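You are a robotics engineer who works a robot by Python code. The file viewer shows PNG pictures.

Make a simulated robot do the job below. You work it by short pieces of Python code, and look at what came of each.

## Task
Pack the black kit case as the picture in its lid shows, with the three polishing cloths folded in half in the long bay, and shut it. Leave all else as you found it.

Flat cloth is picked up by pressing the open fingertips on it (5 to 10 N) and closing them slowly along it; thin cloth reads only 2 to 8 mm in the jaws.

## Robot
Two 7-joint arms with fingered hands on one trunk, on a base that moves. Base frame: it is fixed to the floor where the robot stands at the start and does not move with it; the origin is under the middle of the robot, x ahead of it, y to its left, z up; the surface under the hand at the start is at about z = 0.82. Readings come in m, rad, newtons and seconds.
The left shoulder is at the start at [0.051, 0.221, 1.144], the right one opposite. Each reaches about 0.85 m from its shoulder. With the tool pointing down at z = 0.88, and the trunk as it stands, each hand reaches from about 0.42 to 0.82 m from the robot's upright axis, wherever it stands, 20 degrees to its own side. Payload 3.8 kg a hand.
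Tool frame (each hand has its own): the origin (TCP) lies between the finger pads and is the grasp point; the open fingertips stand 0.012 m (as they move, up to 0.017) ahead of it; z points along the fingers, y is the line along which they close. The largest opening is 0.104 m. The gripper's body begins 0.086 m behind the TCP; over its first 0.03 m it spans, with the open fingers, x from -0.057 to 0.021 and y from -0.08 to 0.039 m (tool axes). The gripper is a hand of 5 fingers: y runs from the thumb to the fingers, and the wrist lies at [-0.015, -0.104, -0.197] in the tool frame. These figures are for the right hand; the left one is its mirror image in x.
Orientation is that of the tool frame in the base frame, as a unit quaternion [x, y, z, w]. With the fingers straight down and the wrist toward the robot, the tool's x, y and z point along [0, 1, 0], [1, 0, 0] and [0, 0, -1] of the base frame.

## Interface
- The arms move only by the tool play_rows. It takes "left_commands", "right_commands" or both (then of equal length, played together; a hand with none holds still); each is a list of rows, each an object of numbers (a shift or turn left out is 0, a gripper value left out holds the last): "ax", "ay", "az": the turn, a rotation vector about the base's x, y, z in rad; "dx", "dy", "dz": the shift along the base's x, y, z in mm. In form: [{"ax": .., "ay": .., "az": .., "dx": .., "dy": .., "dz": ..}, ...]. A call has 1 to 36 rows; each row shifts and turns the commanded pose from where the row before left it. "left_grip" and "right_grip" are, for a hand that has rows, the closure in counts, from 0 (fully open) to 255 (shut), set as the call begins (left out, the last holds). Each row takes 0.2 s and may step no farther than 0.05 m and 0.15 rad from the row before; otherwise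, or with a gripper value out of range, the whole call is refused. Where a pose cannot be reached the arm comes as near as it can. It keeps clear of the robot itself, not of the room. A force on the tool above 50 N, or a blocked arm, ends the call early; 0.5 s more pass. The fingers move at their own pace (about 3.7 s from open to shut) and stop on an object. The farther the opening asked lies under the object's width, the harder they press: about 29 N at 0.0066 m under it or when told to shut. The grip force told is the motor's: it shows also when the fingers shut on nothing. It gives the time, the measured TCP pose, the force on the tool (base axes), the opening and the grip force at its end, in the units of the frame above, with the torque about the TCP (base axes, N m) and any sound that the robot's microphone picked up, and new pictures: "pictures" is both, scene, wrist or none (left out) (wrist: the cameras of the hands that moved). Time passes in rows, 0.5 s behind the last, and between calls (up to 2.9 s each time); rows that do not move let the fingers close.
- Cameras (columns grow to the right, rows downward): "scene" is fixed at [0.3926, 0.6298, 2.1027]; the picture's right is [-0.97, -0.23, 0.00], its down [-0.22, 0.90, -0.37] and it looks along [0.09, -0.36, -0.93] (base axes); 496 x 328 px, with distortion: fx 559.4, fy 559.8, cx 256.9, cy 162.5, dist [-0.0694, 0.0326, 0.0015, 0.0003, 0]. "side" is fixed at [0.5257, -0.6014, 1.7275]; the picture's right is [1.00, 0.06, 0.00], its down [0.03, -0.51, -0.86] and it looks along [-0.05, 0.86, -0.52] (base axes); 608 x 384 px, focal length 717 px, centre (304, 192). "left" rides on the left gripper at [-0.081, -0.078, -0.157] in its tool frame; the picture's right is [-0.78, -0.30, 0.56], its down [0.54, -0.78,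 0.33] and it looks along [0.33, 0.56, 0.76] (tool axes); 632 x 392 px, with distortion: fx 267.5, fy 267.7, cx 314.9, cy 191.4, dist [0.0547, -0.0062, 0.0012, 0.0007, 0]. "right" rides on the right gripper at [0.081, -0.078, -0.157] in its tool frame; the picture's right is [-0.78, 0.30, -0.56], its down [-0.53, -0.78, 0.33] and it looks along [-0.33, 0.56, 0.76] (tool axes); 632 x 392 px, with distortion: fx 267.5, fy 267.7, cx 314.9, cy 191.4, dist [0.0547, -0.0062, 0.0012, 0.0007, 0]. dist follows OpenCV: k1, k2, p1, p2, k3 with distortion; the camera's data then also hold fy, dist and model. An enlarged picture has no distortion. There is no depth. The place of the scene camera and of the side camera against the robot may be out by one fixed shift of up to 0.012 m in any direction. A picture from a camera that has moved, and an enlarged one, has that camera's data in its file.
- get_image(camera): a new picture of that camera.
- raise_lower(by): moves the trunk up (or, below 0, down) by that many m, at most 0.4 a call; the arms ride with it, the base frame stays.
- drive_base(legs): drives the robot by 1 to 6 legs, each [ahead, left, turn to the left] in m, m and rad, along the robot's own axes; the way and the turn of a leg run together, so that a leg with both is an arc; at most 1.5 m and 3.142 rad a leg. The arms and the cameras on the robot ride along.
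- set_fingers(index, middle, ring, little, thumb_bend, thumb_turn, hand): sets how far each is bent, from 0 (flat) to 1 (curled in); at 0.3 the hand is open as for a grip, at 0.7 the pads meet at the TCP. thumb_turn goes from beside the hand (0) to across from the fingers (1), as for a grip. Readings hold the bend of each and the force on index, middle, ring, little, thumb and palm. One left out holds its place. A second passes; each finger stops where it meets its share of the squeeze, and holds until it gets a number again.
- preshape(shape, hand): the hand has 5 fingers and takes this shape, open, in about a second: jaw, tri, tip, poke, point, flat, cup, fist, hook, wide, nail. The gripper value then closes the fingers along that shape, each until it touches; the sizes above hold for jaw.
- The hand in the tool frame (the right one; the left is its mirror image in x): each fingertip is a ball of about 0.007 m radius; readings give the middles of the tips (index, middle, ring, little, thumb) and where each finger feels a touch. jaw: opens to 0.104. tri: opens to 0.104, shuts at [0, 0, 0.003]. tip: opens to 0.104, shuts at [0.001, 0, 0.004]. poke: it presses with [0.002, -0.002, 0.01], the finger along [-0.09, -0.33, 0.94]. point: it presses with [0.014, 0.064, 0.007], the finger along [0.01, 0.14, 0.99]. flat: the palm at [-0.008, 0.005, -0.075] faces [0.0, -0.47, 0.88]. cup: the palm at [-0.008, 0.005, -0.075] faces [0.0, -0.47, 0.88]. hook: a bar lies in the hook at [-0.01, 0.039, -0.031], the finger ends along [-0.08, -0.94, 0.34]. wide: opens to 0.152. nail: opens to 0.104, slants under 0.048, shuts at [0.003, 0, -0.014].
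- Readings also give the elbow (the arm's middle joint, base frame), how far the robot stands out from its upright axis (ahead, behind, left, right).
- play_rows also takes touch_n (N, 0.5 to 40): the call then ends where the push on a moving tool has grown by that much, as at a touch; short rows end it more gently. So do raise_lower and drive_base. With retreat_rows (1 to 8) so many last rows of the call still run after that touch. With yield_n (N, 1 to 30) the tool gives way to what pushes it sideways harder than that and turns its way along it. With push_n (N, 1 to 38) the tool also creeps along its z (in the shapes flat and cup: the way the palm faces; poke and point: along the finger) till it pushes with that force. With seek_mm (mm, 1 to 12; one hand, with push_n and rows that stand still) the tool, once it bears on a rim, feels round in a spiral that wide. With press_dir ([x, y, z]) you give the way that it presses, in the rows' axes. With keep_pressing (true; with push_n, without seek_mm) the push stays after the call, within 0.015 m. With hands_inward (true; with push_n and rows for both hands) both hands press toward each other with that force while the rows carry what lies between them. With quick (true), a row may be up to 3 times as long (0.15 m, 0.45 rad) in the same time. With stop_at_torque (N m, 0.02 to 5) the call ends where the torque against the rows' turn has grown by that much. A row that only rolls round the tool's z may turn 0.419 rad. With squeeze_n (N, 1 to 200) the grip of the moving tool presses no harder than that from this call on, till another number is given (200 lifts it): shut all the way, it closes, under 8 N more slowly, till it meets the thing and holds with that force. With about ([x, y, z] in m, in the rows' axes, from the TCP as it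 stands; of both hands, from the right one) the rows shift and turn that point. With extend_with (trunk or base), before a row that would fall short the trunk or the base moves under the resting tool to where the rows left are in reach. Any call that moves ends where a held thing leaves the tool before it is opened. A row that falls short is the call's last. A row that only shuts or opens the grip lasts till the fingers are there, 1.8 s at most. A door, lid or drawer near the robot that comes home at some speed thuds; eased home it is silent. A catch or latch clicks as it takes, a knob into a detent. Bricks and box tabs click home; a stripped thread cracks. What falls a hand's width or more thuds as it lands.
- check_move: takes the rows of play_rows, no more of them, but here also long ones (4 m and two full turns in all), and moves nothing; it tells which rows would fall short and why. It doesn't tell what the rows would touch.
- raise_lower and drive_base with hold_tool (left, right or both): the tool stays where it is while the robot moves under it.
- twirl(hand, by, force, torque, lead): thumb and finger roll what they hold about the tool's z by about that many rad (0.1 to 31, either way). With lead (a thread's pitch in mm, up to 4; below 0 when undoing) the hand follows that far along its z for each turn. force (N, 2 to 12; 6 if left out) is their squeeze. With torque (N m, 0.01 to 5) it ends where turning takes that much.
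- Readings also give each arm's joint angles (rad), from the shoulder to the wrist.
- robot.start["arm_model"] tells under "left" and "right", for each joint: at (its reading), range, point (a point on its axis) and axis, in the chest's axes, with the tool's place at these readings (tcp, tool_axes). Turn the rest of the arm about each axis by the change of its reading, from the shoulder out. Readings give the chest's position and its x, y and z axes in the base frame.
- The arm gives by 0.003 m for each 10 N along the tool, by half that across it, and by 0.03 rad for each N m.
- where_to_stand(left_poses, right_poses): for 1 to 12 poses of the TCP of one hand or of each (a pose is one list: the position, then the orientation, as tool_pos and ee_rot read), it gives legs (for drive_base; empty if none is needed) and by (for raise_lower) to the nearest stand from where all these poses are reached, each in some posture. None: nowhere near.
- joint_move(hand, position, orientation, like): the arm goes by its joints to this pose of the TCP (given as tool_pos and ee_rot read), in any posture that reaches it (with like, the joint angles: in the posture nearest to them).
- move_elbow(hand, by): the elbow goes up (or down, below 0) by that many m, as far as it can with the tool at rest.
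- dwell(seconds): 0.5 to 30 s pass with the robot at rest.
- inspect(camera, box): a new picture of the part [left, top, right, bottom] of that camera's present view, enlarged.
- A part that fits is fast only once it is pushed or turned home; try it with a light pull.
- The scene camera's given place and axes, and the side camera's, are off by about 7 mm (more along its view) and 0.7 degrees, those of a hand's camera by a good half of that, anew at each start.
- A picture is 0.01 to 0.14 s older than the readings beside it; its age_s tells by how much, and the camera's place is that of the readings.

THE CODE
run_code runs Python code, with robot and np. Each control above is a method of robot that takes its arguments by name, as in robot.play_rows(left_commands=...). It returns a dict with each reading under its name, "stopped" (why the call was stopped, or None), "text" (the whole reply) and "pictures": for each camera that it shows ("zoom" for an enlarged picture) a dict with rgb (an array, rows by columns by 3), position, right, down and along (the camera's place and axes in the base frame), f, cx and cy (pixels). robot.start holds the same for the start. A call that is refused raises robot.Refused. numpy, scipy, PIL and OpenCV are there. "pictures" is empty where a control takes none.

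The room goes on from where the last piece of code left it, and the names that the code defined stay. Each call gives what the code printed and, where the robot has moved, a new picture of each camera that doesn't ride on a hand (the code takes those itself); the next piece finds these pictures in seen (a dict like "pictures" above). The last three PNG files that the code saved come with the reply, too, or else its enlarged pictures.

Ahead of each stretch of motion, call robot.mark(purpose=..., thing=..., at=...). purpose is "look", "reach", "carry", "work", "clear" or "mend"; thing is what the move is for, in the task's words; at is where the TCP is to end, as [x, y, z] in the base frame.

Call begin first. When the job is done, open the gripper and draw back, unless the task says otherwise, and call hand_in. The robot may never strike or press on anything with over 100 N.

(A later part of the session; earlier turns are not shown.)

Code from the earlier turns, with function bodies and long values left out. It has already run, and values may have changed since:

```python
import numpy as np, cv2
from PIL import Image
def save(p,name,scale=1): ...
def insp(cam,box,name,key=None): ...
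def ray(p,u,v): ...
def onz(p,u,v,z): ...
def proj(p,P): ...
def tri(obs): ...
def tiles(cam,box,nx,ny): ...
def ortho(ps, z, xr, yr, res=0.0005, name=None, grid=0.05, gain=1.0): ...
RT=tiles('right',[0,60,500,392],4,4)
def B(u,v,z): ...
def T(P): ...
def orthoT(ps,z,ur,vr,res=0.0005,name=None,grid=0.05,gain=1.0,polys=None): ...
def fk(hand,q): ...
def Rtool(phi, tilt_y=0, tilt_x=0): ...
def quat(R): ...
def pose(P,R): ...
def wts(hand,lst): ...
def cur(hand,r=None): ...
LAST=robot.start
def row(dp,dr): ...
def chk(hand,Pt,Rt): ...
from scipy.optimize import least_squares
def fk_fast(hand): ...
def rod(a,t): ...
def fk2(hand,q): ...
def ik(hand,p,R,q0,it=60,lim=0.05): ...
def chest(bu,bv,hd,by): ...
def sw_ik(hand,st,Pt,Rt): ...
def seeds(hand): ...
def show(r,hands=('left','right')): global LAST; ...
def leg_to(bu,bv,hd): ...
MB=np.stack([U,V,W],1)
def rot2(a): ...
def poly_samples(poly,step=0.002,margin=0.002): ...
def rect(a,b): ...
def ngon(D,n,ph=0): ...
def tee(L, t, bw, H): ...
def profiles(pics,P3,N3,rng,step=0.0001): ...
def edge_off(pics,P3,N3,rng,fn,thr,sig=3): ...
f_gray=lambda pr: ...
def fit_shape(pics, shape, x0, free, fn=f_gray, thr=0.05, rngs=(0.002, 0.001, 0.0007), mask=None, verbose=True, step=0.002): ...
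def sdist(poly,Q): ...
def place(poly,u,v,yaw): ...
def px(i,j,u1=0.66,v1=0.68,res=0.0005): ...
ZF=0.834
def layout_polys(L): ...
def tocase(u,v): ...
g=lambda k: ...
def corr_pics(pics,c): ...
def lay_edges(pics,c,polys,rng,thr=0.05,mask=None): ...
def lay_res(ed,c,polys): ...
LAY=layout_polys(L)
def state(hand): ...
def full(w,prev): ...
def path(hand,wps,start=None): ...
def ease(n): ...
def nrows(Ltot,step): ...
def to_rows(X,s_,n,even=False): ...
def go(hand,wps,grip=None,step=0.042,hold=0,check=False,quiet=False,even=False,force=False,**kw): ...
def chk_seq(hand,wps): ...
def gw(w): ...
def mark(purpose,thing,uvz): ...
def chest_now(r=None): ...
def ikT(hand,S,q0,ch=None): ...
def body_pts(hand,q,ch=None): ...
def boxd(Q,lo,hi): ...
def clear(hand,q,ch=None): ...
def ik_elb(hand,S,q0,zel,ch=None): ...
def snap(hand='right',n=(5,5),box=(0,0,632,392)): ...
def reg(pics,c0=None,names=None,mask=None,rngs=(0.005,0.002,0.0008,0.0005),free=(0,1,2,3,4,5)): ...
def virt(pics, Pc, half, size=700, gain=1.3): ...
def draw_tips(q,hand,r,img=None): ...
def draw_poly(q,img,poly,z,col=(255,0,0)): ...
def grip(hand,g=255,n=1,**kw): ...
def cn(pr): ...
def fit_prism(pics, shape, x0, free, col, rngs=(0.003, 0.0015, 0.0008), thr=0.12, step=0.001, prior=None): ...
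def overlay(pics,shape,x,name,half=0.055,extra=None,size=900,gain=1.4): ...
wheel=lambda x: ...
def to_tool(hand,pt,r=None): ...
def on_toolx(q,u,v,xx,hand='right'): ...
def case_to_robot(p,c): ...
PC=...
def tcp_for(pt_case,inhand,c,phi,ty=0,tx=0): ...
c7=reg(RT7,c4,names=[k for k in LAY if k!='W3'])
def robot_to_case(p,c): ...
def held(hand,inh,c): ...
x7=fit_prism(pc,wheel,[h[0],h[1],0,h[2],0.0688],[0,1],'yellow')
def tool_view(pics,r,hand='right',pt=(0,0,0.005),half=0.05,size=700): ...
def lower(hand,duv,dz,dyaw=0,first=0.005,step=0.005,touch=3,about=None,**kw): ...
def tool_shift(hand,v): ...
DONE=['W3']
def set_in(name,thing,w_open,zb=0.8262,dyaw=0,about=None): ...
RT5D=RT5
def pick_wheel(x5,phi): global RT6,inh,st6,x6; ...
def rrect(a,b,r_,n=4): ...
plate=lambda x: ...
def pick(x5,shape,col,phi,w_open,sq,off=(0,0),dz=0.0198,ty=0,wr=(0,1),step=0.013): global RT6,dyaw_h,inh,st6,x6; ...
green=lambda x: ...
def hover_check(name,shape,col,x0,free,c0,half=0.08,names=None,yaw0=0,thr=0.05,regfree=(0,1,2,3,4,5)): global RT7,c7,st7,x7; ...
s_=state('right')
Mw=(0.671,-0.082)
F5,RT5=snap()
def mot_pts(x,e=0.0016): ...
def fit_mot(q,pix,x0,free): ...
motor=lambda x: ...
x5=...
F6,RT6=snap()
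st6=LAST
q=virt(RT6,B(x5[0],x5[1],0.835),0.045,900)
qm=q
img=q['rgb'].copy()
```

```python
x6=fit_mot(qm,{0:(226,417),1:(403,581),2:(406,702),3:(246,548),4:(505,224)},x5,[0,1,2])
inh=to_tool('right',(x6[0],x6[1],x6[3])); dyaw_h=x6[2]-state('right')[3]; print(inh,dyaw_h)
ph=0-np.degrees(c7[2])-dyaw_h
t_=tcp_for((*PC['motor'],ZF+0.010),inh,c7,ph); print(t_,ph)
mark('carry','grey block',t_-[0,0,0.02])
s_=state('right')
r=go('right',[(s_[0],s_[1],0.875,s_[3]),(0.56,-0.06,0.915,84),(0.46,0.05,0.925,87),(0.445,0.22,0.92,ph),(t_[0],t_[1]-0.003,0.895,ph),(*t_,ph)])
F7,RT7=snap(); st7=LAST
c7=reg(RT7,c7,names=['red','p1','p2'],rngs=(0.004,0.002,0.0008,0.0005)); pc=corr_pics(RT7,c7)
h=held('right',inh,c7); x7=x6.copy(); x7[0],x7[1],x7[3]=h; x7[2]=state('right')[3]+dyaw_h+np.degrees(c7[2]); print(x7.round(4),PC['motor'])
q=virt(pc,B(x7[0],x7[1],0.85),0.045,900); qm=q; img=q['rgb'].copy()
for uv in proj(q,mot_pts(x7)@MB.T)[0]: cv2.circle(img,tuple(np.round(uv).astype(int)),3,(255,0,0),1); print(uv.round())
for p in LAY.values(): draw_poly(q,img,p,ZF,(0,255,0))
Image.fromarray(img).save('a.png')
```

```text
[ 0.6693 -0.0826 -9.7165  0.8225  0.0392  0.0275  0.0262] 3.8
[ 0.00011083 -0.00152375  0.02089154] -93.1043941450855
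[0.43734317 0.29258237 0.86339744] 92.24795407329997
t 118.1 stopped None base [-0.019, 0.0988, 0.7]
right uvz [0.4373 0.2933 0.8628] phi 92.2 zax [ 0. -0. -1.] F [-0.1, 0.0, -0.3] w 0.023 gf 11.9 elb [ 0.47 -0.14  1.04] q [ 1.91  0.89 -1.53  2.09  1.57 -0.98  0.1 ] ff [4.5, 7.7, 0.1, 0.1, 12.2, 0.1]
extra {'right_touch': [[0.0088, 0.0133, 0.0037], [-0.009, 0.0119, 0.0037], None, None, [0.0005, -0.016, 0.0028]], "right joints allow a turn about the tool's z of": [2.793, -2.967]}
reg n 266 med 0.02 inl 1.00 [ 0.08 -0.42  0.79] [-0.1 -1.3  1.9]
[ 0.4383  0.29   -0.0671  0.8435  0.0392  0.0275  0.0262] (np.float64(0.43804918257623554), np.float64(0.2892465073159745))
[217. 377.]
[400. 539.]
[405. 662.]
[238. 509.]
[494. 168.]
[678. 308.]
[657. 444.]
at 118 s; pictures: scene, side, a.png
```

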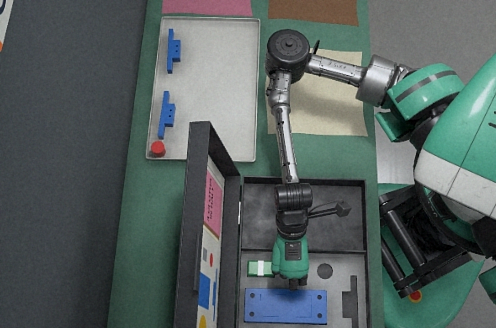

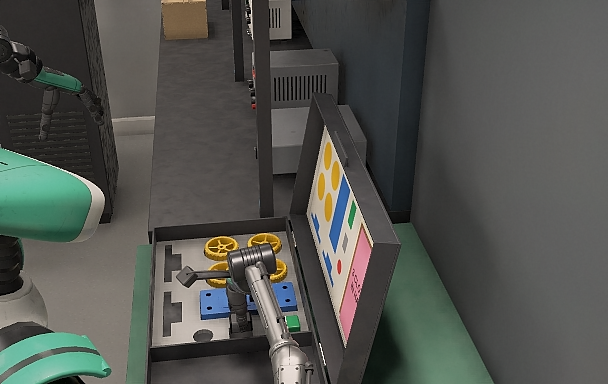

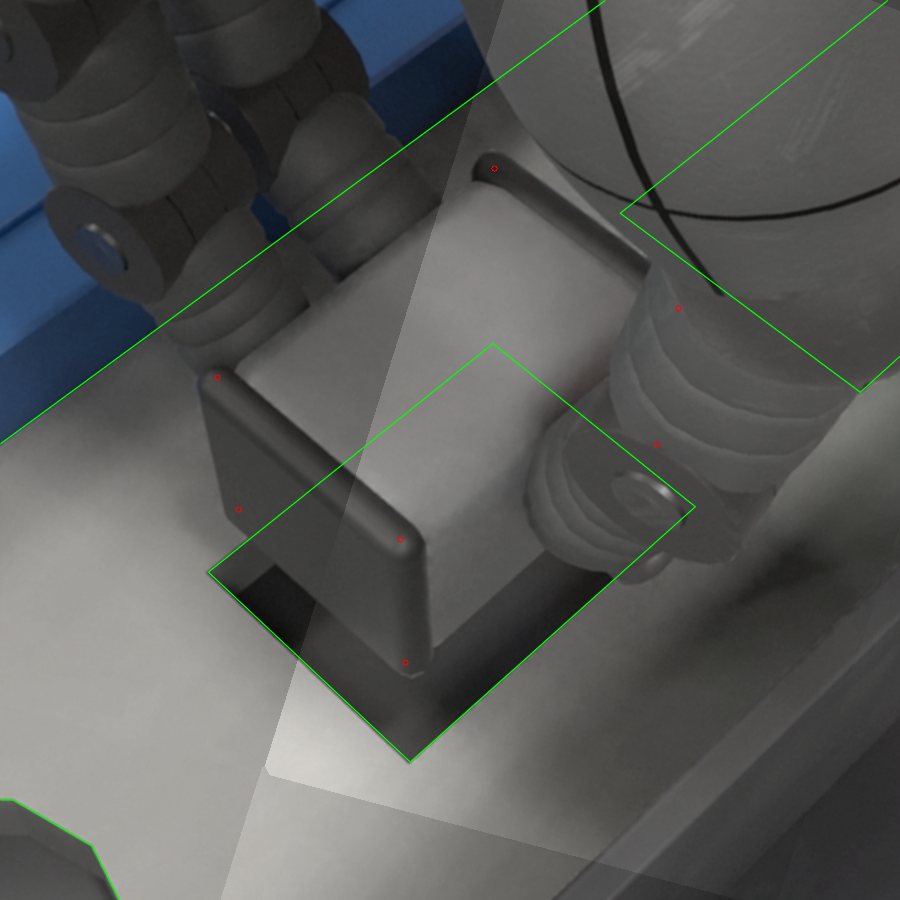

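```python
x7[0]+=0.0004; x7[1]-=0.0003
set_in('motor','grey block',0.033,zb=0.8272,dyaw=-0.4)
s_=state('right')
Rw=(0.768,0.001); mark('reach','red cap',(*Rw,0.845))
r=go('right',[(s_[0],s_[1],s_[2]+0.03),(s_[0]+0.002,s_[1]-0.008,s_[2]+0.055),(0.445,0.2,0.92,90),(0.47,0.04,0.925,82),(0.56,-0.06,0.92,65),(0.69,-0.04,0.91,47),(*Rw,0.885,40)],grip=gw(0.040))
F5,RT5=snap()
redm=lambda x:(place(ngon(x[4],32),x[0],x[1],0),x[3]+x[5],x[3])
x5=fit_prism(RT5,redm,[*Rw,0,0.822,0.0325,0.027],[0,1],'red',rngs=(0.006,0.003,0.0015),thr=0.08); x5=fit_prism(RT5,redm,x5,[0,1,4,5],'red',rngs=(0.003,0.0015,0.001),thr=0.08); _=overlay(RT5,redm,x5,'a.png',0.06)
save(F5,'r.png',2)
p=insp('side',[150,220,320,360],'b.png')
```

```text
corr [-0.0006 -0.0005] need 0.0163
t 119.2 stopped None base [-0.019, 0.0988, 0.7]
right uvz [0.4372 0.2927 0.8469] phi 91.7 zax [ 0. -0. -1.] F [0.2, 0.0, -0.6] w 0.023 gf 12.2 elb [ 0.47 -0.14  1.04] q [ 1.88  0.89 -1.55  2.1   1.53 -0.96  0.12] ff [4.5, 7.5, 0.1, 0.0, 12.1, 0.1]
extra {'right_touch': [[0.0088, 0.0127, 0.0037], [-0.0083, 0.0119, 0.0041], None, None, [0.0001, -0.016, 0.0025]], "right joints allow a turn about the tool's z of": [2.793, -3.142]}
sank 0.0159
t 120.7 stopped None base [-0.019, 0.0988, 0.7]
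right uvz [0.4373 0.2927 0.8473] phi 91.7 zax [ 0. -0. -1.] F [0.2, 0.1, 0.2] w 0.0328 gf 0.1 elb [ 0.47 -0.14  1.04] q [ 1.88  0.89 -1.55  2.1   1.53 -0.96  0.12] ff [0.0, 0.0, 0.1, 0.0, 0.1, 0.1]
extra {'left_mean force': [0.04, 0.1, 0.3], 'right_mean force': [0.22, 0.08, -0.04], "right joints allow a turn about the tool's z of": [2.793, -3.142]}
tips [[0.0086, 0.0229, 0.0038], [-0.009, 0.0244, 0.0041], [-0.0246, -0.0072, -0.0565], [-0.0359, -0.0078, -0.0643], [0.0, -0.0252, 0.003]]
t 124.8 stopped None base [-0.019, 0.0988, 0.698]
right uvz [7.673e-01 3.000e-04 8.838e-01] phi 40.2 zax [-0. -0. -1.] F [0.1, -0.1, 0.2] w 0.0378 gf 0.1 elb [ 0.41 -0.24  1.04] q [ 1.9   1.28 -1.46  1.4   1.62 -1.07 -0.11] ff [0.0, 0.0, 0.0, 0.0, 0.0, 0.0]
extra {"right joints allow a turn about the tool's z of": [2.443, -1.047]}
fit n 30 / 32 top 16 med 0.18 inl 1.00 [0.7699 0.0011 0.     0.822  0.0325 0.027 ]
fit n 30 / 32 top 16 med 0.08 inl 1.00 [0.7695 0.0011 0.     0.822  0.0325 0.0279]
b.png (384, 608, 3) 1965.4 493.3 -76.8
at 125 s; pictures: scene, side, a.png, r.png, b.png
```

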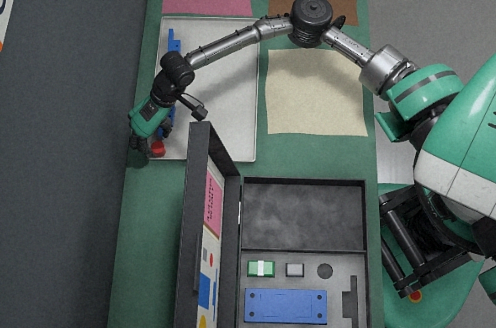

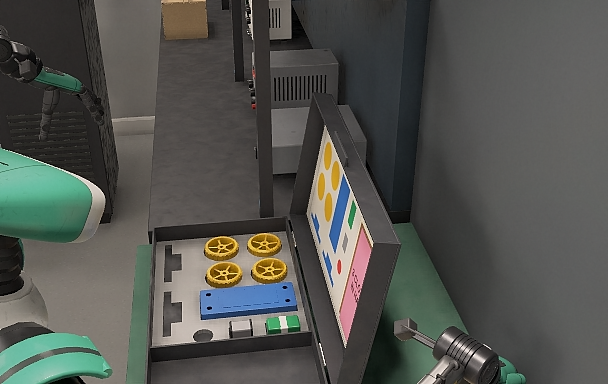

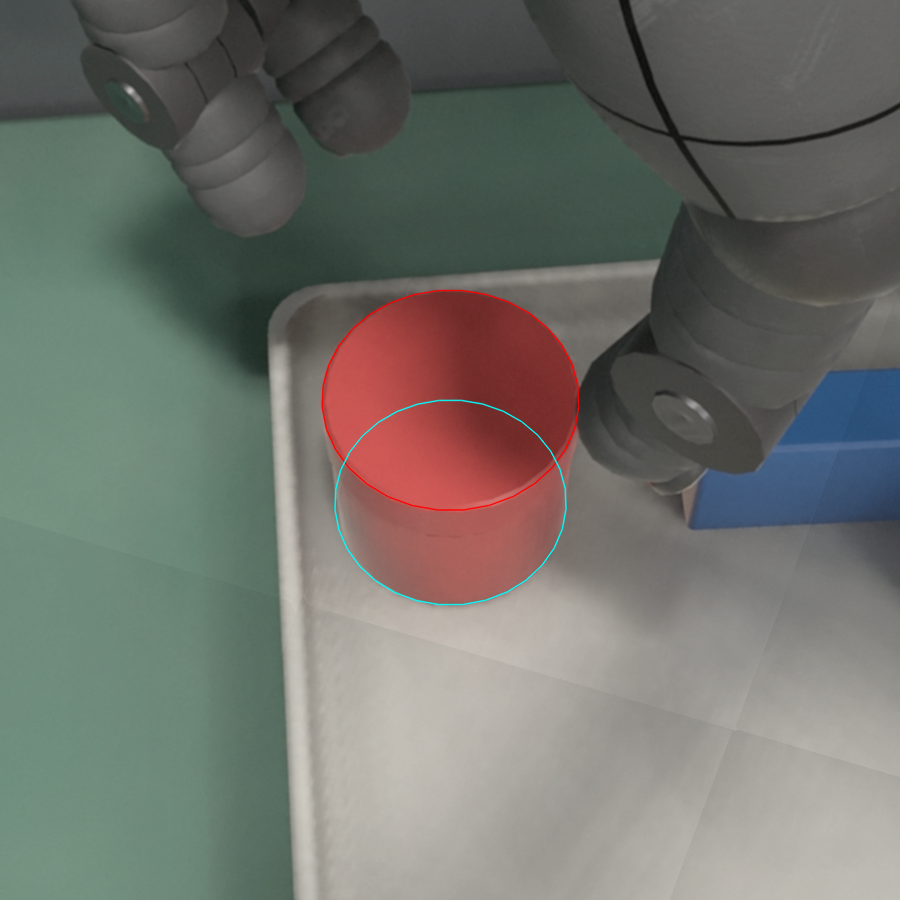

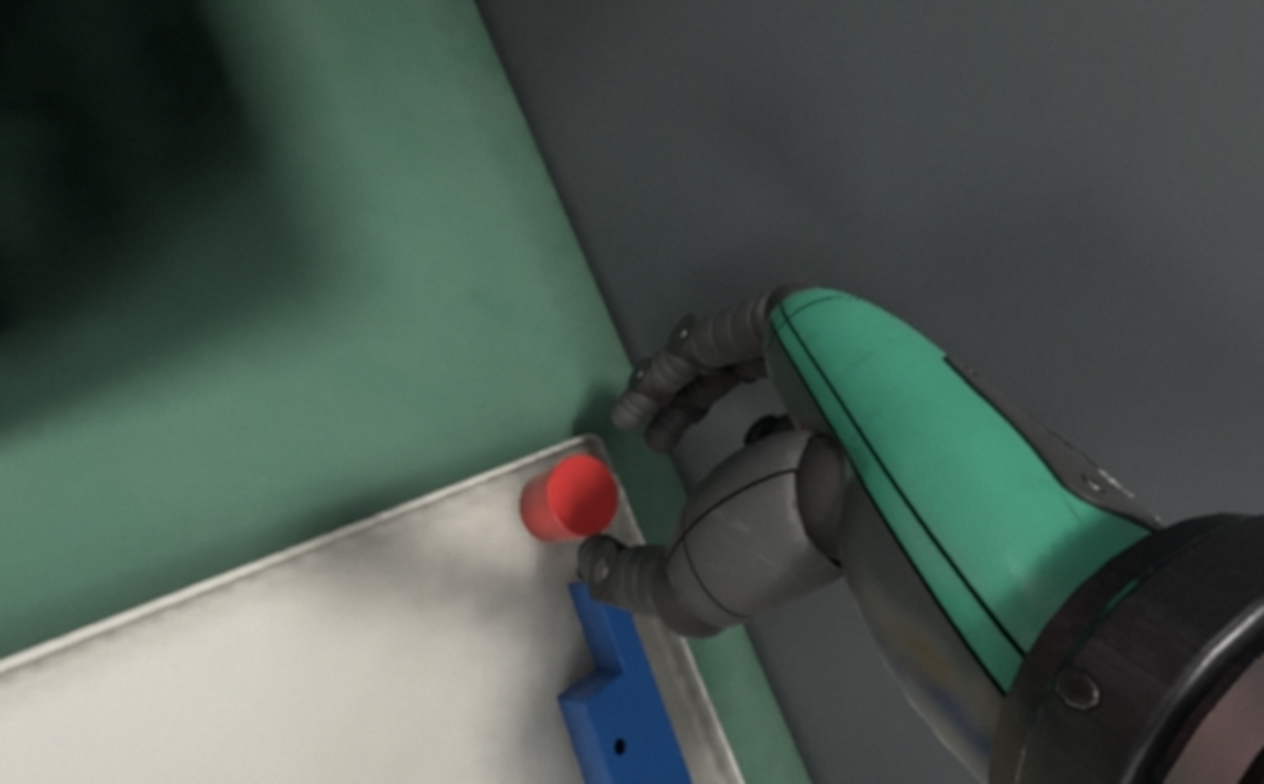

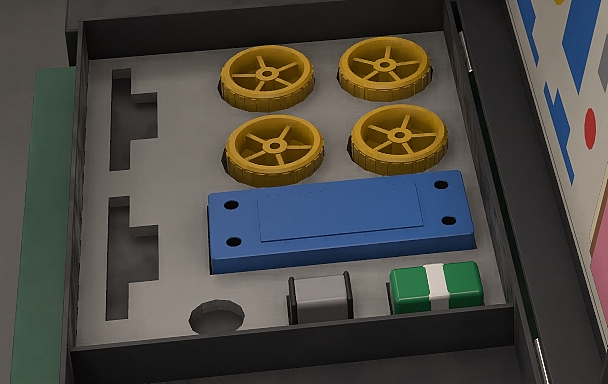

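```python
r=pick(x5,redm,'red',40,0.046,12,dz=0.0228,step=0.013)
assert 0.018<r['right_gripper_width']<0.036
_=overlay(RT6,redm,x6,'b.png',0.05,size=700)
ph=68
t_=tcp_for((*PC['red'],ZF+0.010),inh,c7,ph); print(t_,ph)
mark('carry','red cap',t_-[0,0,0.02])
s_=state('right')
r=go('right',[(s_[0],s_[1],0.88,s_[3]),(0.69,-0.04,0.915,47),(0.56,-0.06,0.925,65),(0.46,0.05,0.93,83),(0.40,0.22,0.925,77),(t_[0],t_[1]-0.003,0.895,ph),(*t_,ph)])
hover_check('red',redm,'red',x6,[0,1],c7,half=0.06,thr=0.08)
```

```text
t 125.9 stopped None base [-0.019, 0.0988, 0.7]
right uvz [0.7692 0.0016 0.8457] phi 40.2 zax [ 0. -0. -1.] F [-0.5, 0.3, 0.1] w 0.0444 gf 0.1 elb [ 0.41 -0.24  1.03] q [ 1.82  1.28 -1.48  1.4   1.61 -0.98 -0.11] ff [0.0, 0.1, 0.0, 0.1, 0.1, 0.1]
extra {"right joints allow a turn about the tool's z of": [2.443, -1.047]}
t 127.6 stopped None base [-0.019, 0.0988, 0.7]
right uvz [0.7694 0.0017 0.8455] phi 40.2 zax [ 0. -0. -1.] F [-0.4, 0.3, 0.0] w 0.0272 gf 9.0 elb [ 0.41 -0.24  1.03] q [ 1.82  1.28 -1.48  1.4   1.61 -0.98 -0.11] ff [2.5, 3.6, 0.0, 0.0, 6.0, 0.0]
extra {'left_mean force': [0.0, 0.15, 0.41], 'right_mean force': [-0.38, 0.27, -0.09], 'right_touch': [[0.0061, 0.0142, 0.003], [-0.0075, 0.0139, 0.0028], None, None, [-0.0012, -0.016, 0.0027]], "right joints allow a turn about the tool's z of": [2.443, -1.047]}
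tips [[0.0099, 0.0195, 0.0034], [-0.0092, 0.019, 0.0042], [-0.0255, -0.0071, -0.06], [-0.0357, -0.0085, -0.0662], [0.0004, -0.0221, 0.0036]]
fit n 27 / 32 top 17 med 0.14 inl 1.00 [0.7696 0.0013 0.     0.822  0.0325 0.0279]
in hand [-3.81741566e-04 -6.46364566e-05  2.35019656e-02] -40.18795369487862
[0.36899183 0.29200765 0.86639351] 68
t 132.1 stopped None base [-0.019, 0.0988, 0.7]
right uvz [0.3693 0.2921 0.8665] phi 67.8 zax [-0.    0.01 -1.  ] F [0.3, 0.3, 0.3] w 0.0248 gf 11.6 elb [ 0.47 -0.11  1.06] q [ 1.97  0.8  -1.56  2.37  1.17 -1.18  0.98] ff [5.0, 6.0, 0.0, 0.1, 10.9, 0.0]
extra {'right_touch': [[0.0055, 0.0136, 0.0039], [-0.007, 0.0144, 0.0029], None, None, [-0.0008, -0.0168, 0.0034]], "right joints allow a turn about the tool's z of": [2.094, -3.84]}
reg n 240 med 0.01 inl 1.00 [ 0.2  -0.17  0.81] [-0.  -0.3  1.1]
pred [0.3707 0.2905 0.8436] yaw 28.41 target [0.3703 0.2892]
fit n 29 / 32 top 18 med 0.13 inl 1.00 [0.3708 0.2903 0.     0.8436 0.0325 0.0279]
at 132 s; pictures: scene, side, b.png, a.png
```

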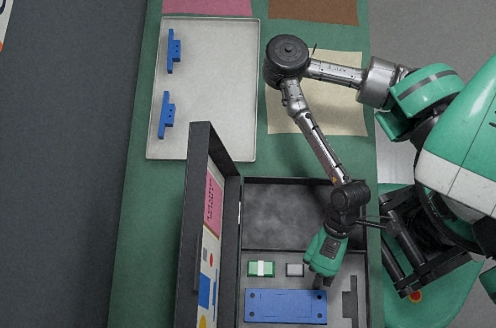

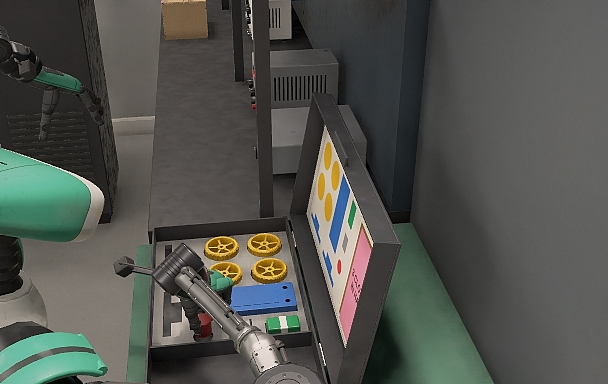

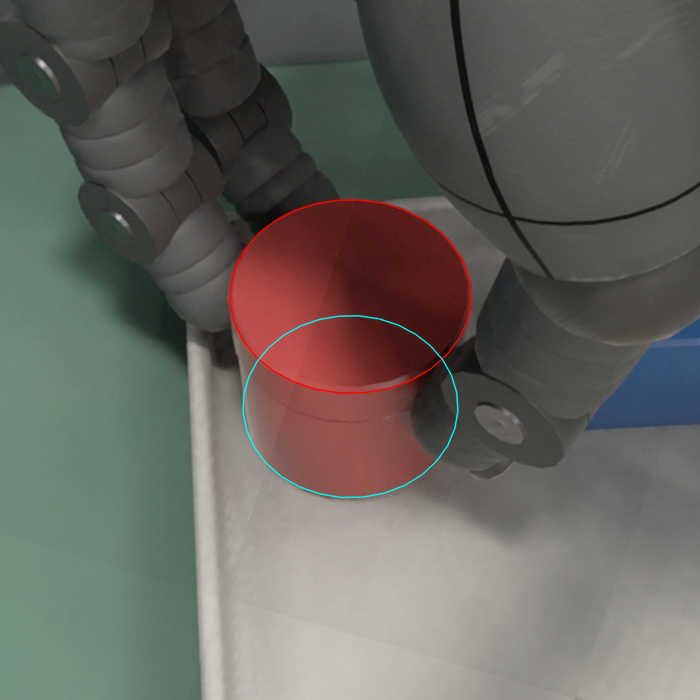

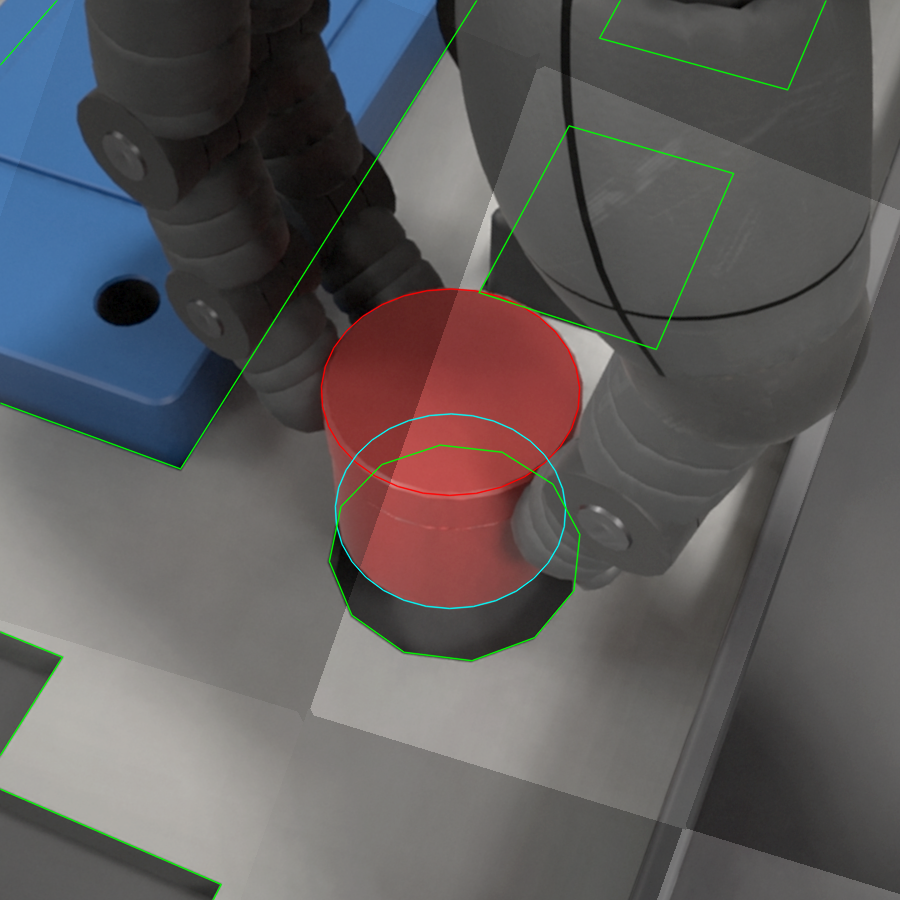

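```python
x7[0]+=0.0004
set_in('red','red cap',0.039,zb=0.8265)
s_=state('right')
r=go('right',[(s_[0],s_[1],s_[2]+0.03),(s_[0]+0.006,s_[1]-0.012,s_[2]+0.055,70),(0.40,0.22,0.92,77)])
B2=(0.7435,-0.286); mark('reach','blue bracket',(*B2,0.843))
r=robot.preshape(shape='tip',hand='right'); show(r,('right',)); print(r['right_fingertips'])
r=go('right',[(0.465,0.05,0.925,78),(0.58,-0.14,0.92,15),(0.69,-0.26,0.91,-55,6),(*B2,0.888,-87.5,10)],grip=gw(0.07))
print(r['right_fingertips'])
F5,RT5=snap(); save(F5,'r.png',2)
brk=lambda x:(place(tee(*x[4:8]),x[0],x[1],x[2]),x[3]+0.0218,x[3]+0.0002)
x5=np.array([0.7655,-0.285,182.5,0.8225,0.126,0.0113,0.0552,0.0313])
x5=fit_prism(RT5,brk,x5,[0,1,2],'blue',rngs=(0.006,0.003,0.0015),thr=0.08); _=overlay(RT5,brk,x5,'a.png',0.08)
```

```text
corr [-0.001 -0.001] need 0.0171
t 133.3 stopped None base [-0.019, 0.0988, 0.7]
right uvz [0.3689 0.2906 0.8499] phi 67.8 zax [-0.    0.01 -1.  ] F [-0.1, -0.1, -0.1] w 0.0248 gf 11.9 elb [ 0.47 -0.12  1.05] q [ 1.94  0.81 -1.58  2.38  1.11 -1.17  1.  ] ff [5.0, 6.0, 0.1, 0.0, 10.9, 0.0]
extra {'right_touch': [[0.0062, 0.0143, 0.0033], [-0.0077, 0.0144, 0.0038], None, None, [-0.0007, -0.0156, 0.0027]], "right joints allow a turn about the tool's z of": [2.793, -3.84]}
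sank 0.0166
t 134.8 stopped None base [-0.019, 0.0988, 0.7]
right uvz [0.3689 0.2907 0.8502] phi 67.8 zax [ 0.    0.01 -1.  ] F [-0.2, 0.0, 0.3] w 0.0378 gf 0.1 elb [ 0.47 -0.12  1.05] q [ 1.94  0.81 -1.58  2.38  1.11 -1.17  1.  ] ff [0.0, 0.0, 0.1, 0.1, 0.1, 0.1]
extra {'left_mean force': [-0.05, 0.07, 0.36], 'right_mean force': [-0.11, 0.01, -0.01], "right joints allow a turn about the tool's z of": [2.793, -3.84]}
tips [[0.008, 0.0267, 0.0037], [-0.0086, 0.0272, 0.0036], [-0.0251, -0.0059, -0.0579], [-0.0367, -0.0085, -0.0638], [-0.0004, -0.0274, 0.0025]]
t 136.3 stopped None base [-0.019, 0.0988, 0.7]
right uvz [0.3992 0.2201 0.9196] phi 77.0 zax [ 0.  0. -1.] F [-0.1, 0.2, 0.2] w 0.038 gf 0.0 elb [ 0.43 -0.21  1.06] q [ 2.04  1.14 -1.42  2.42  1.57 -1.14  0.49] ff [0.1, 0.1, 0.0, 0.0, 0.0, 0.0]
extra {"right joints allow a turn about the tool's z of": [2.967, -3.491]}
t 137.2 stopped None base [-0.019, 0.0988, 0.7]
right uvz [0.3993 0.2201 0.9193] phi 77.0 zax [ 0.  0. -1.] F [0.0, -0.2, 0.2] w 0.0968 gf 0.0 elb [ 0.43 -0.21  1.06] q [ 2.04  1.14 -1.42  2.42  1.56 -1.14  0.5 ] ff [0.1, 0.0, 0.0, 0.1, 0.0, 0.1]
[[0.0001, 0.0567, 0.0021], [-0.0087, -0.0024, -0.043], [-0.0247, -0.0069, -0.0546], [-0.0356, -0.0077, -0.0621], [0.0005, -0.0598, 0.0021]]
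t 143.8 stopped None base [-0.019, 0.0988, 0.7]
right uvz [ 0.7437 -0.2867  0.8879] phi -87.7 zax [ 0.17  0.01 -0.98] F [0.1, 0.2, 0.4] w 0.0708 gf 0.0 elb [ 0.38 -0.27  1.03] q [ 1.68  1.45 -1.22  1.34  0.83 -1.77  1.84] ff [0.1, 0.0, 0.0, 0.0, 0.1, 0.1]
extra {"right joints allow a turn about the tool's z of": [0.873, -2.793]}
[[0.0001, 0.0425, 0.0039], [-0.0082, -0.0035, -0.0469], [-0.0247, -0.0069, -0.0546], [-0.0356, -0.0077, -0.0621], [0.0002, -0.0433, 0.0036]]
fit n 183 / 289 top 83 med 0.32 inl 0.66 [ 7.64800e-01 -2.83500e-01  1.83909e+02  8.22500e-01  1.26000e-01
  1.13000e-02  5.52000e-02  3.13000e-02]
at 144 s; pictures: scene, side, r.png, a.png
```

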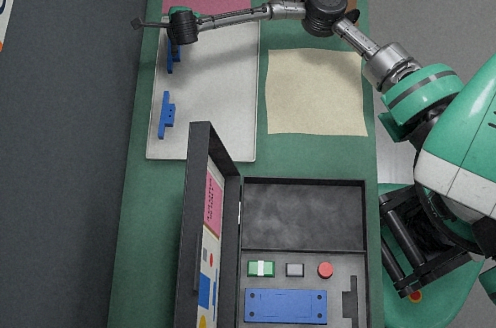

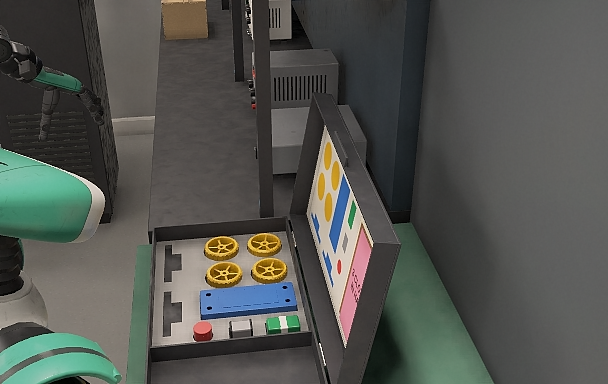

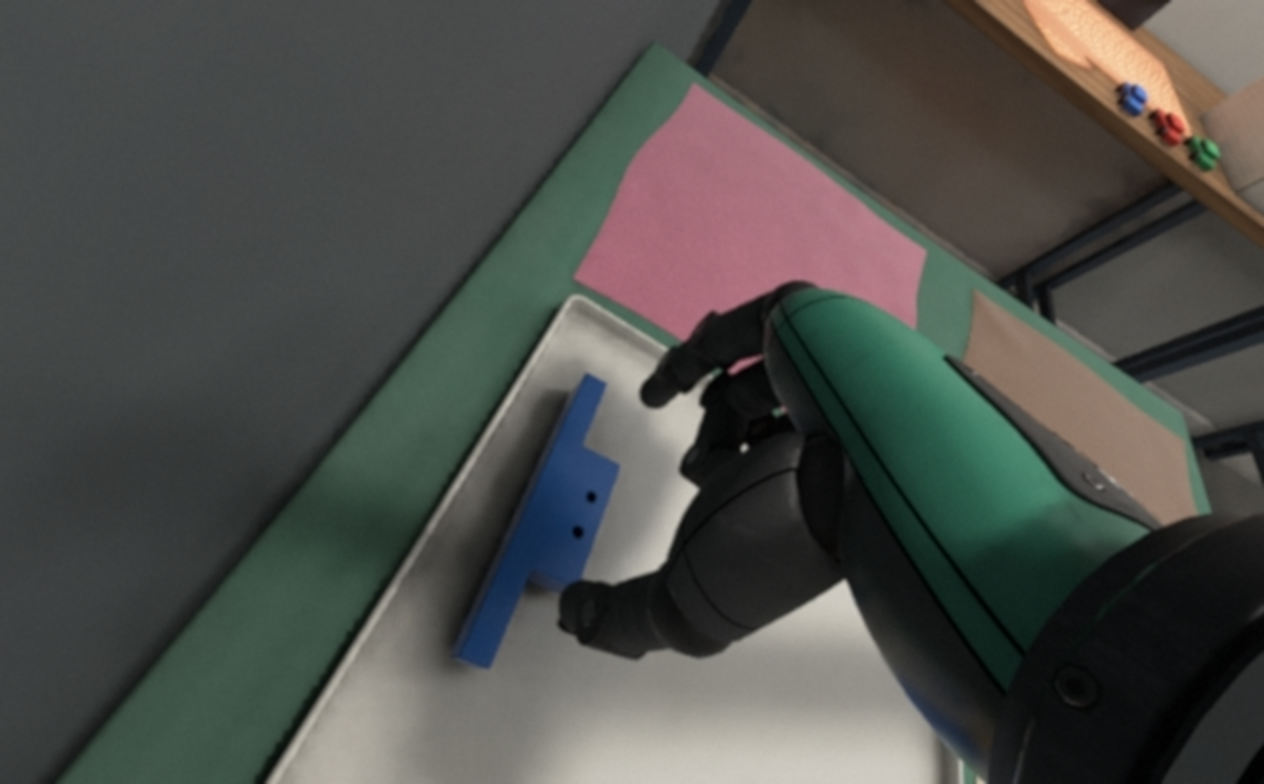

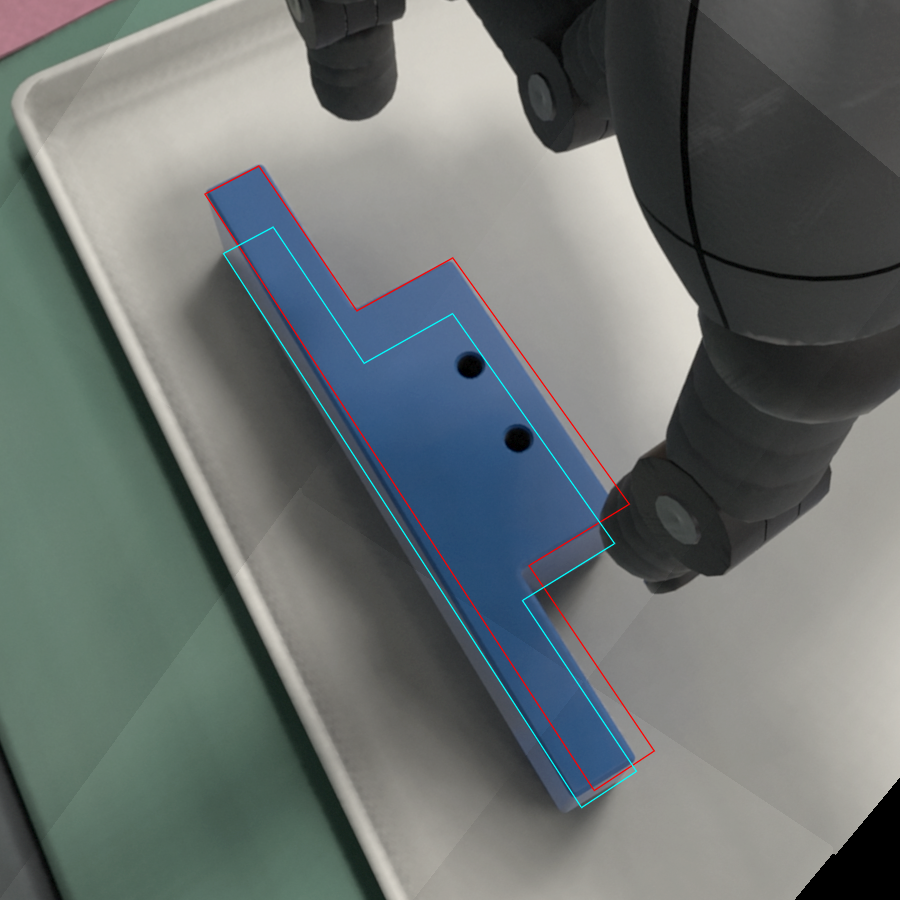

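```python
brt=lambda x:(place(tee(*x[4:8]),x[0],x[1],x[2]),x[3]+0.0218,x[3]+0.0218)
x5=np.array([0.7655,-0.2835,182.5,0.8225,0.126,0.0113,0.0552,0.0313])
x5=fit_prism(RT5,brt,x5,[0,1,2],'blue',rngs=(0.003,0.0015),thr=0.04)
x5=fit_prism(RT5,brt,x5,[0,1,2,4,5,6,7],'blue',rngs=(0.0015,0.001),thr=0.04)
xd=fit_prism(RT5D,brk,[0.7655,-0.285,182.5,0.8235,0.126,0.0113,0.0552,0.0313],[0,1,2],'blue',rngs=(0.003,0.0015),thr=0.08)
xd=fit_prism(RT5D,brk,xd,[0,1,2,4,5,6,7],'blue',rngs=(0.0015,0.001),thr=0.08)
x1=fit_prism(RT,brk,[0.7675,-0.096,177.3,0.822,0.126,0.0113,0.0552,0.0313],[0,1,2],'blue',rngs=(0.005,0.003,0.0015),thr=0.08)
x1=fit_prism(RT,brk,x1,[0,1,2,4,5,6,7],'blue',rngs=(0.0015,0.001),thr=0.08)
_=overlay(RT5,brk,x5,'a.png',0.075)
np.set_printoptions(suppress=True)
print(x5,xd,x1)
```

```text
fit n 270 / 286 top 132 med 0.19 inl 0.98 [ 7.663000e-01 -2.840000e-01  1.821807e+02  8.225000e-01  1.260000e-01
  1.130000e-02  5.520000e-02  3.130000e-02]
fit n 275 / 286 top 135 med 0.02 inl 1.00 [ 7.665000e-01 -2.840000e-01  1.822242e+02  8.225000e-01  1.259000e-01
  1.180000e-02  5.560000e-02  3.170000e-02]
fit n 278 / 287 top 147 med 0.09 inl 0.93 [ 7.638000e-01 -2.837000e-01  1.826012e+02  8.235000e-01  1.260000e-01
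  1.130000e-02  5.520000e-02  3.130000e-02]
fit n 274 / 283 top 145 med 0.01 inl 0.99 [ 7.637000e-01 -2.837000e-01  1.826013e+02  8.235000e-01  1.247000e-01
  1.120000e-02  5.510000e-02  3.090000e-02]
fit n 268 / 288 top 140 med 0.24 inl 0.74 [ 7.676000e-01 -9.600000e-02  1.770202e+02  8.220000e-01  1.260000e-01
  1.130000e-02  5.520000e-02  3.130000e-02]
fit n 264 / 281 top 139 med 0.04 inl 0.97 [ 7.674000e-01 -9.560000e-02  1.771699e+02  8.220000e-01  1.242000e-01
  1.080000e-02  5.560000e-02  3.060000e-02]
[  0.76648358  -0.28400654 182.22422217   0.8225       0.1258745
   0.01180143   0.05555758   0.0316664 ] [  0.76369499  -0.28373749 182.60129389   0.8235       0.12470471
   0.01116525   0.05508752   0.03088459] [  0.76744839  -0.09563376 177.16985446   0.822        0.12420077
   0.0107982    0.05556682   0.03056299]
at 144 s; pictures: a.png
```

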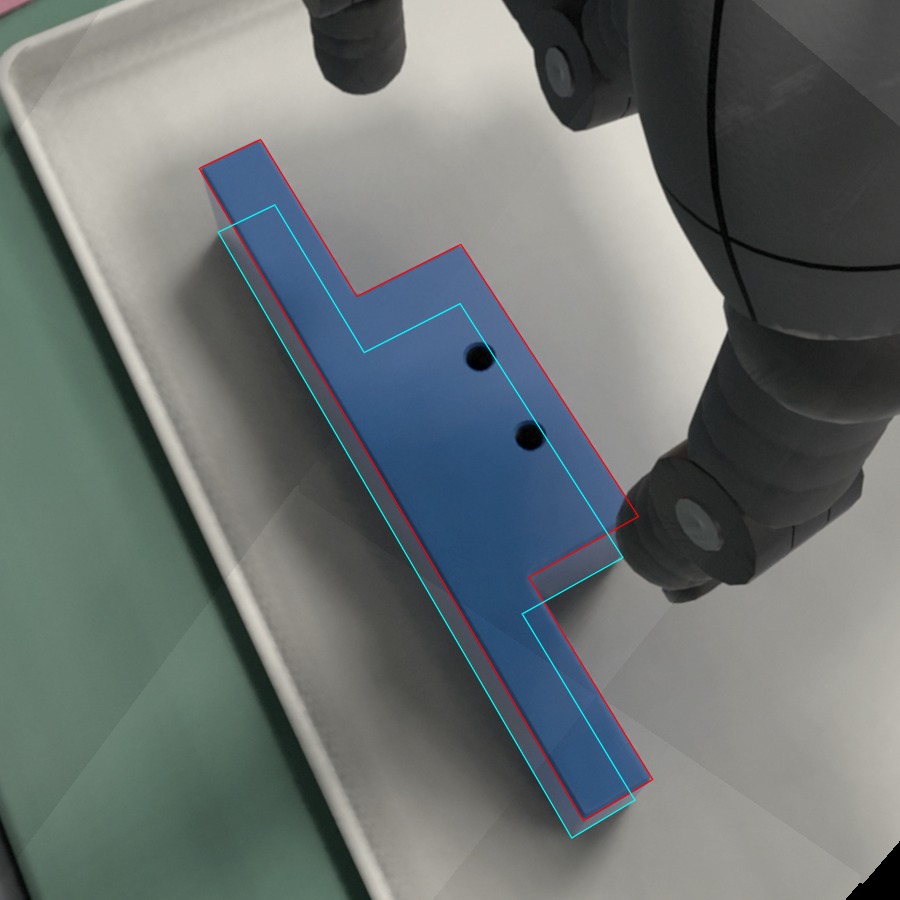

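```python
x5[4:8]=[0.1258,0.0115,0.0554,0.0314]; x5=fit_prism(RT5,brt,x5,[0,1,2],'blue',rngs=(0.001,),thr=0.04)
def pick_br(x5,ty=10):
    global RT6,st6,inh,x6,dyaw_h,Rh
    o=rot2(x5[2])@np.array([0.0215,0])
    r=go('right',[(x5[0]+o[0],x5[1]+o[1],x5[3]+0.0196,x5[2]-270,ty)],step=0.013,touch_n=5)
    r=grip('right',255,squeeze_n=18)
    F6,RT6=snap(); st6=LAST
    x6=fit_prism(RT6,brt,x5,[0,1,2],'blue',rngs=(0.004,0.002,0.001),thr=0.04); inh=to_tool('right',(x6[0],x6[1],x6[3])); dyaw_h=x6[2]-state('right')[3]; print('in hand',inh,dyaw_h,state('right'))
    _=overlay(RT6,brk,x6,'a.png',0.075)
pick_br(x5)
```

```text
fit n 276 / 286 top 135 med 0.13 inl 0.99 [  0.7664  -0.284  182.2033   0.8225   0.1258   0.0115   0.0554   0.0314]
t 146.3 stopped None base [-0.019, 0.0988, 0.7]
right uvz [ 0.7449 -0.2843  0.8427] phi -87.7 zax [ 0.17  0.01 -0.98] F [0.3, 0.5, 0.0] w 0.0708 gf 0.1 elb [ 0.38 -0.28  1.02] q [ 1.59  1.46 -1.25  1.35  0.87 -1.67  1.92] ff [0.0, 0.0, 0.0, 0.0, 0.0, 0.1]
extra {"right joints allow a turn about the tool's z of": [0.873, -2.793]}
t 148.0 stopped None base [-0.019, 0.0988, 0.7]
right uvz [ 0.745  -0.2843  0.8426] phi -87.7 zax [ 0.17  0.01 -0.98] F [0.3, 0.4, 0.3] w 0.0482 gf 17.7 elb [ 0.38 -0.28  1.02] q [ 1.59  1.46 -1.25  1.35  0.87 -1.67  1.92] ff [17.1, 0.1, 0.0, 0.0, 16.9, 0.0]
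extra {'left_mean force': [-0.23, 0.26, 0.42], 'right_mean force': [0.29, 0.45, 0.31], 'right_touch': [[0.0009, 0.0268, 0.0035], None, None, None, [-0.0002, -0.029, 0.0034]], "right joints allow a turn about the tool's z of": [0.873, -2.793]}
tips [[0.0006, 0.0308, 0.0043], [-0.0086, -0.0041, -0.0521], [-0.0252, -0.0071, -0.0608], [-0.0363, -0.0078, -0.0672], [-0.0001, -0.0339, 0.0027]]
fit n 270 / 286 top 138 med 0.10 inl 0.98 [  0.7669  -0.2827 182.6138   0.8225   0.1258   0.0115   0.0554   0.0314]
in hand [ 0.01819277 -0.00064869  0.02360658] 270.31877659490624 [  0.74496996  -0.28430061   0.8426     -87.70497553   9.96663641
   0.13881671]
at 148 s; pictures: scene, side, a.png
```

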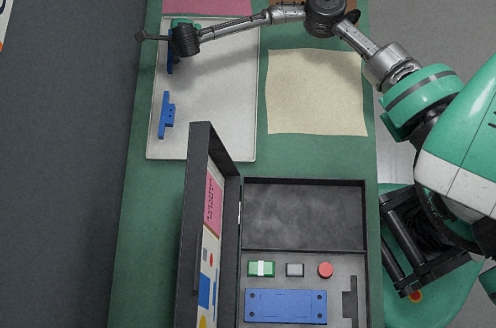

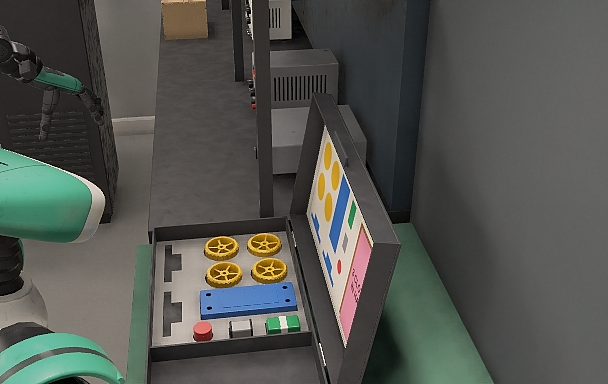

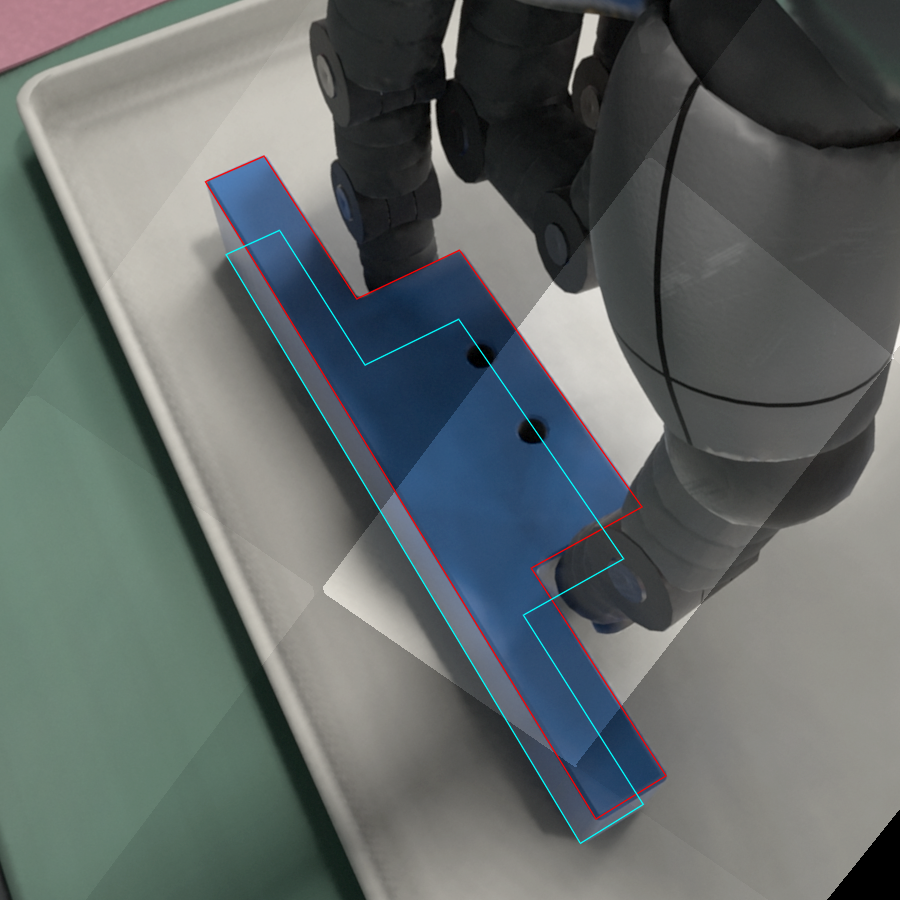

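```python
def carry_br(name,lead):
    ty,tx=state('right')[4:6]
    ph=360-np.degrees(c7[2])-dyaw_h
    t_=tcp_for((*PC[name],ZF+0.012),inh,c7,ph,ty,tx); print(t_,ph)
    mark('carry','blue bracket',t_-[0,0,0.02])
    s_=state('right')
    r=go('right',[(s_[0],s_[1],0.875,s_[3],ty,tx)]+[w+(ty,tx) for w in lead]+[(t_[0]+0.012,t_[1]-0.07,0.92,ph,ty,tx),(t_[0]+0.001,t_[1]-0.005,0.895,ph,ty,tx),(*t_,ph,ty,tx)],step=0.046)
    print(r['right_fingertips'])
    hover_check(name,brt,'blue',x6,[0,1,2],c7,half=0.085,yaw0=360,thr=0.04,names=[k for k in LAY if k not in DONE])
    _=overlay(corr_pics(RT7,c7),brk,x7,'a.png',0.085,extra=[(p,ZF) for p in LAY.values()])
    a=tool_view(RT6,st6,half=0.075); b=tool_view(RT7,st7,half=0.075)
    e=cv2.Canny(cv2.GaussianBlur(a,(0,0),1.2),15,40); b[e>0]=(255,0,0); Image.fromarray(b).save('b.png')
carry_br('p2',[(0.69,-0.26,0.915,-55),(0.57,-0.14,0.925,15),(0.45,0.05,0.93,78)])
save(robot.get_image(camera='right')['pictures']['right'],'r.png',2)
```

```text
[0.32234024 0.5243341  0.86493151] 88.87191138219276
t 156.4 stopped None base [-0.019, 0.0988, 0.7]
right uvz [0.3228 0.5238 0.8657] phi 89.1 zax [-0.18  0.   -0.98] F [-0.2, 0.2, -0.2] w 0.0478 gf 17.9 elb [0.44 0.1  1.06] q [ 1.96  0.06 -1.61  1.44  1.61 -0.89  0.4 ] ff [17.5, 0.0, 0.1, 0.1, 17.5, 0.0]
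extra {'right_touch': [[0.0007, 0.027, 0.0032], None, None, None, [0.001, -0.0293, 0.0033]], "right joints allow a turn about the tool's z of": [1.571, -1.222]}
[[0.0006, 0.0308, 0.0043], [-0.009, -0.0038, -0.0583], [-0.0251, -0.004, -0.0647], [-0.0375, -0.0045, -0.0703], [0.0013, -0.0343, 0.0028]]
reg n 76 med 0.02 inl 1.00 [-1.35  8.77  0.72] [ -1.8  -2.3 -17.2]
pred [0.3003 0.5198 0.8489] yaw 360.11 target [0.2981 0.5215]
fit n 187 / 286 top 94 med 0.29 inl 0.74 [  0.3017   0.5191 360.3924   0.8489   0.1258   0.0115   0.0554   0.0314]
at 156 s; pictures: scene, side, a.png, b.png, r.png
```

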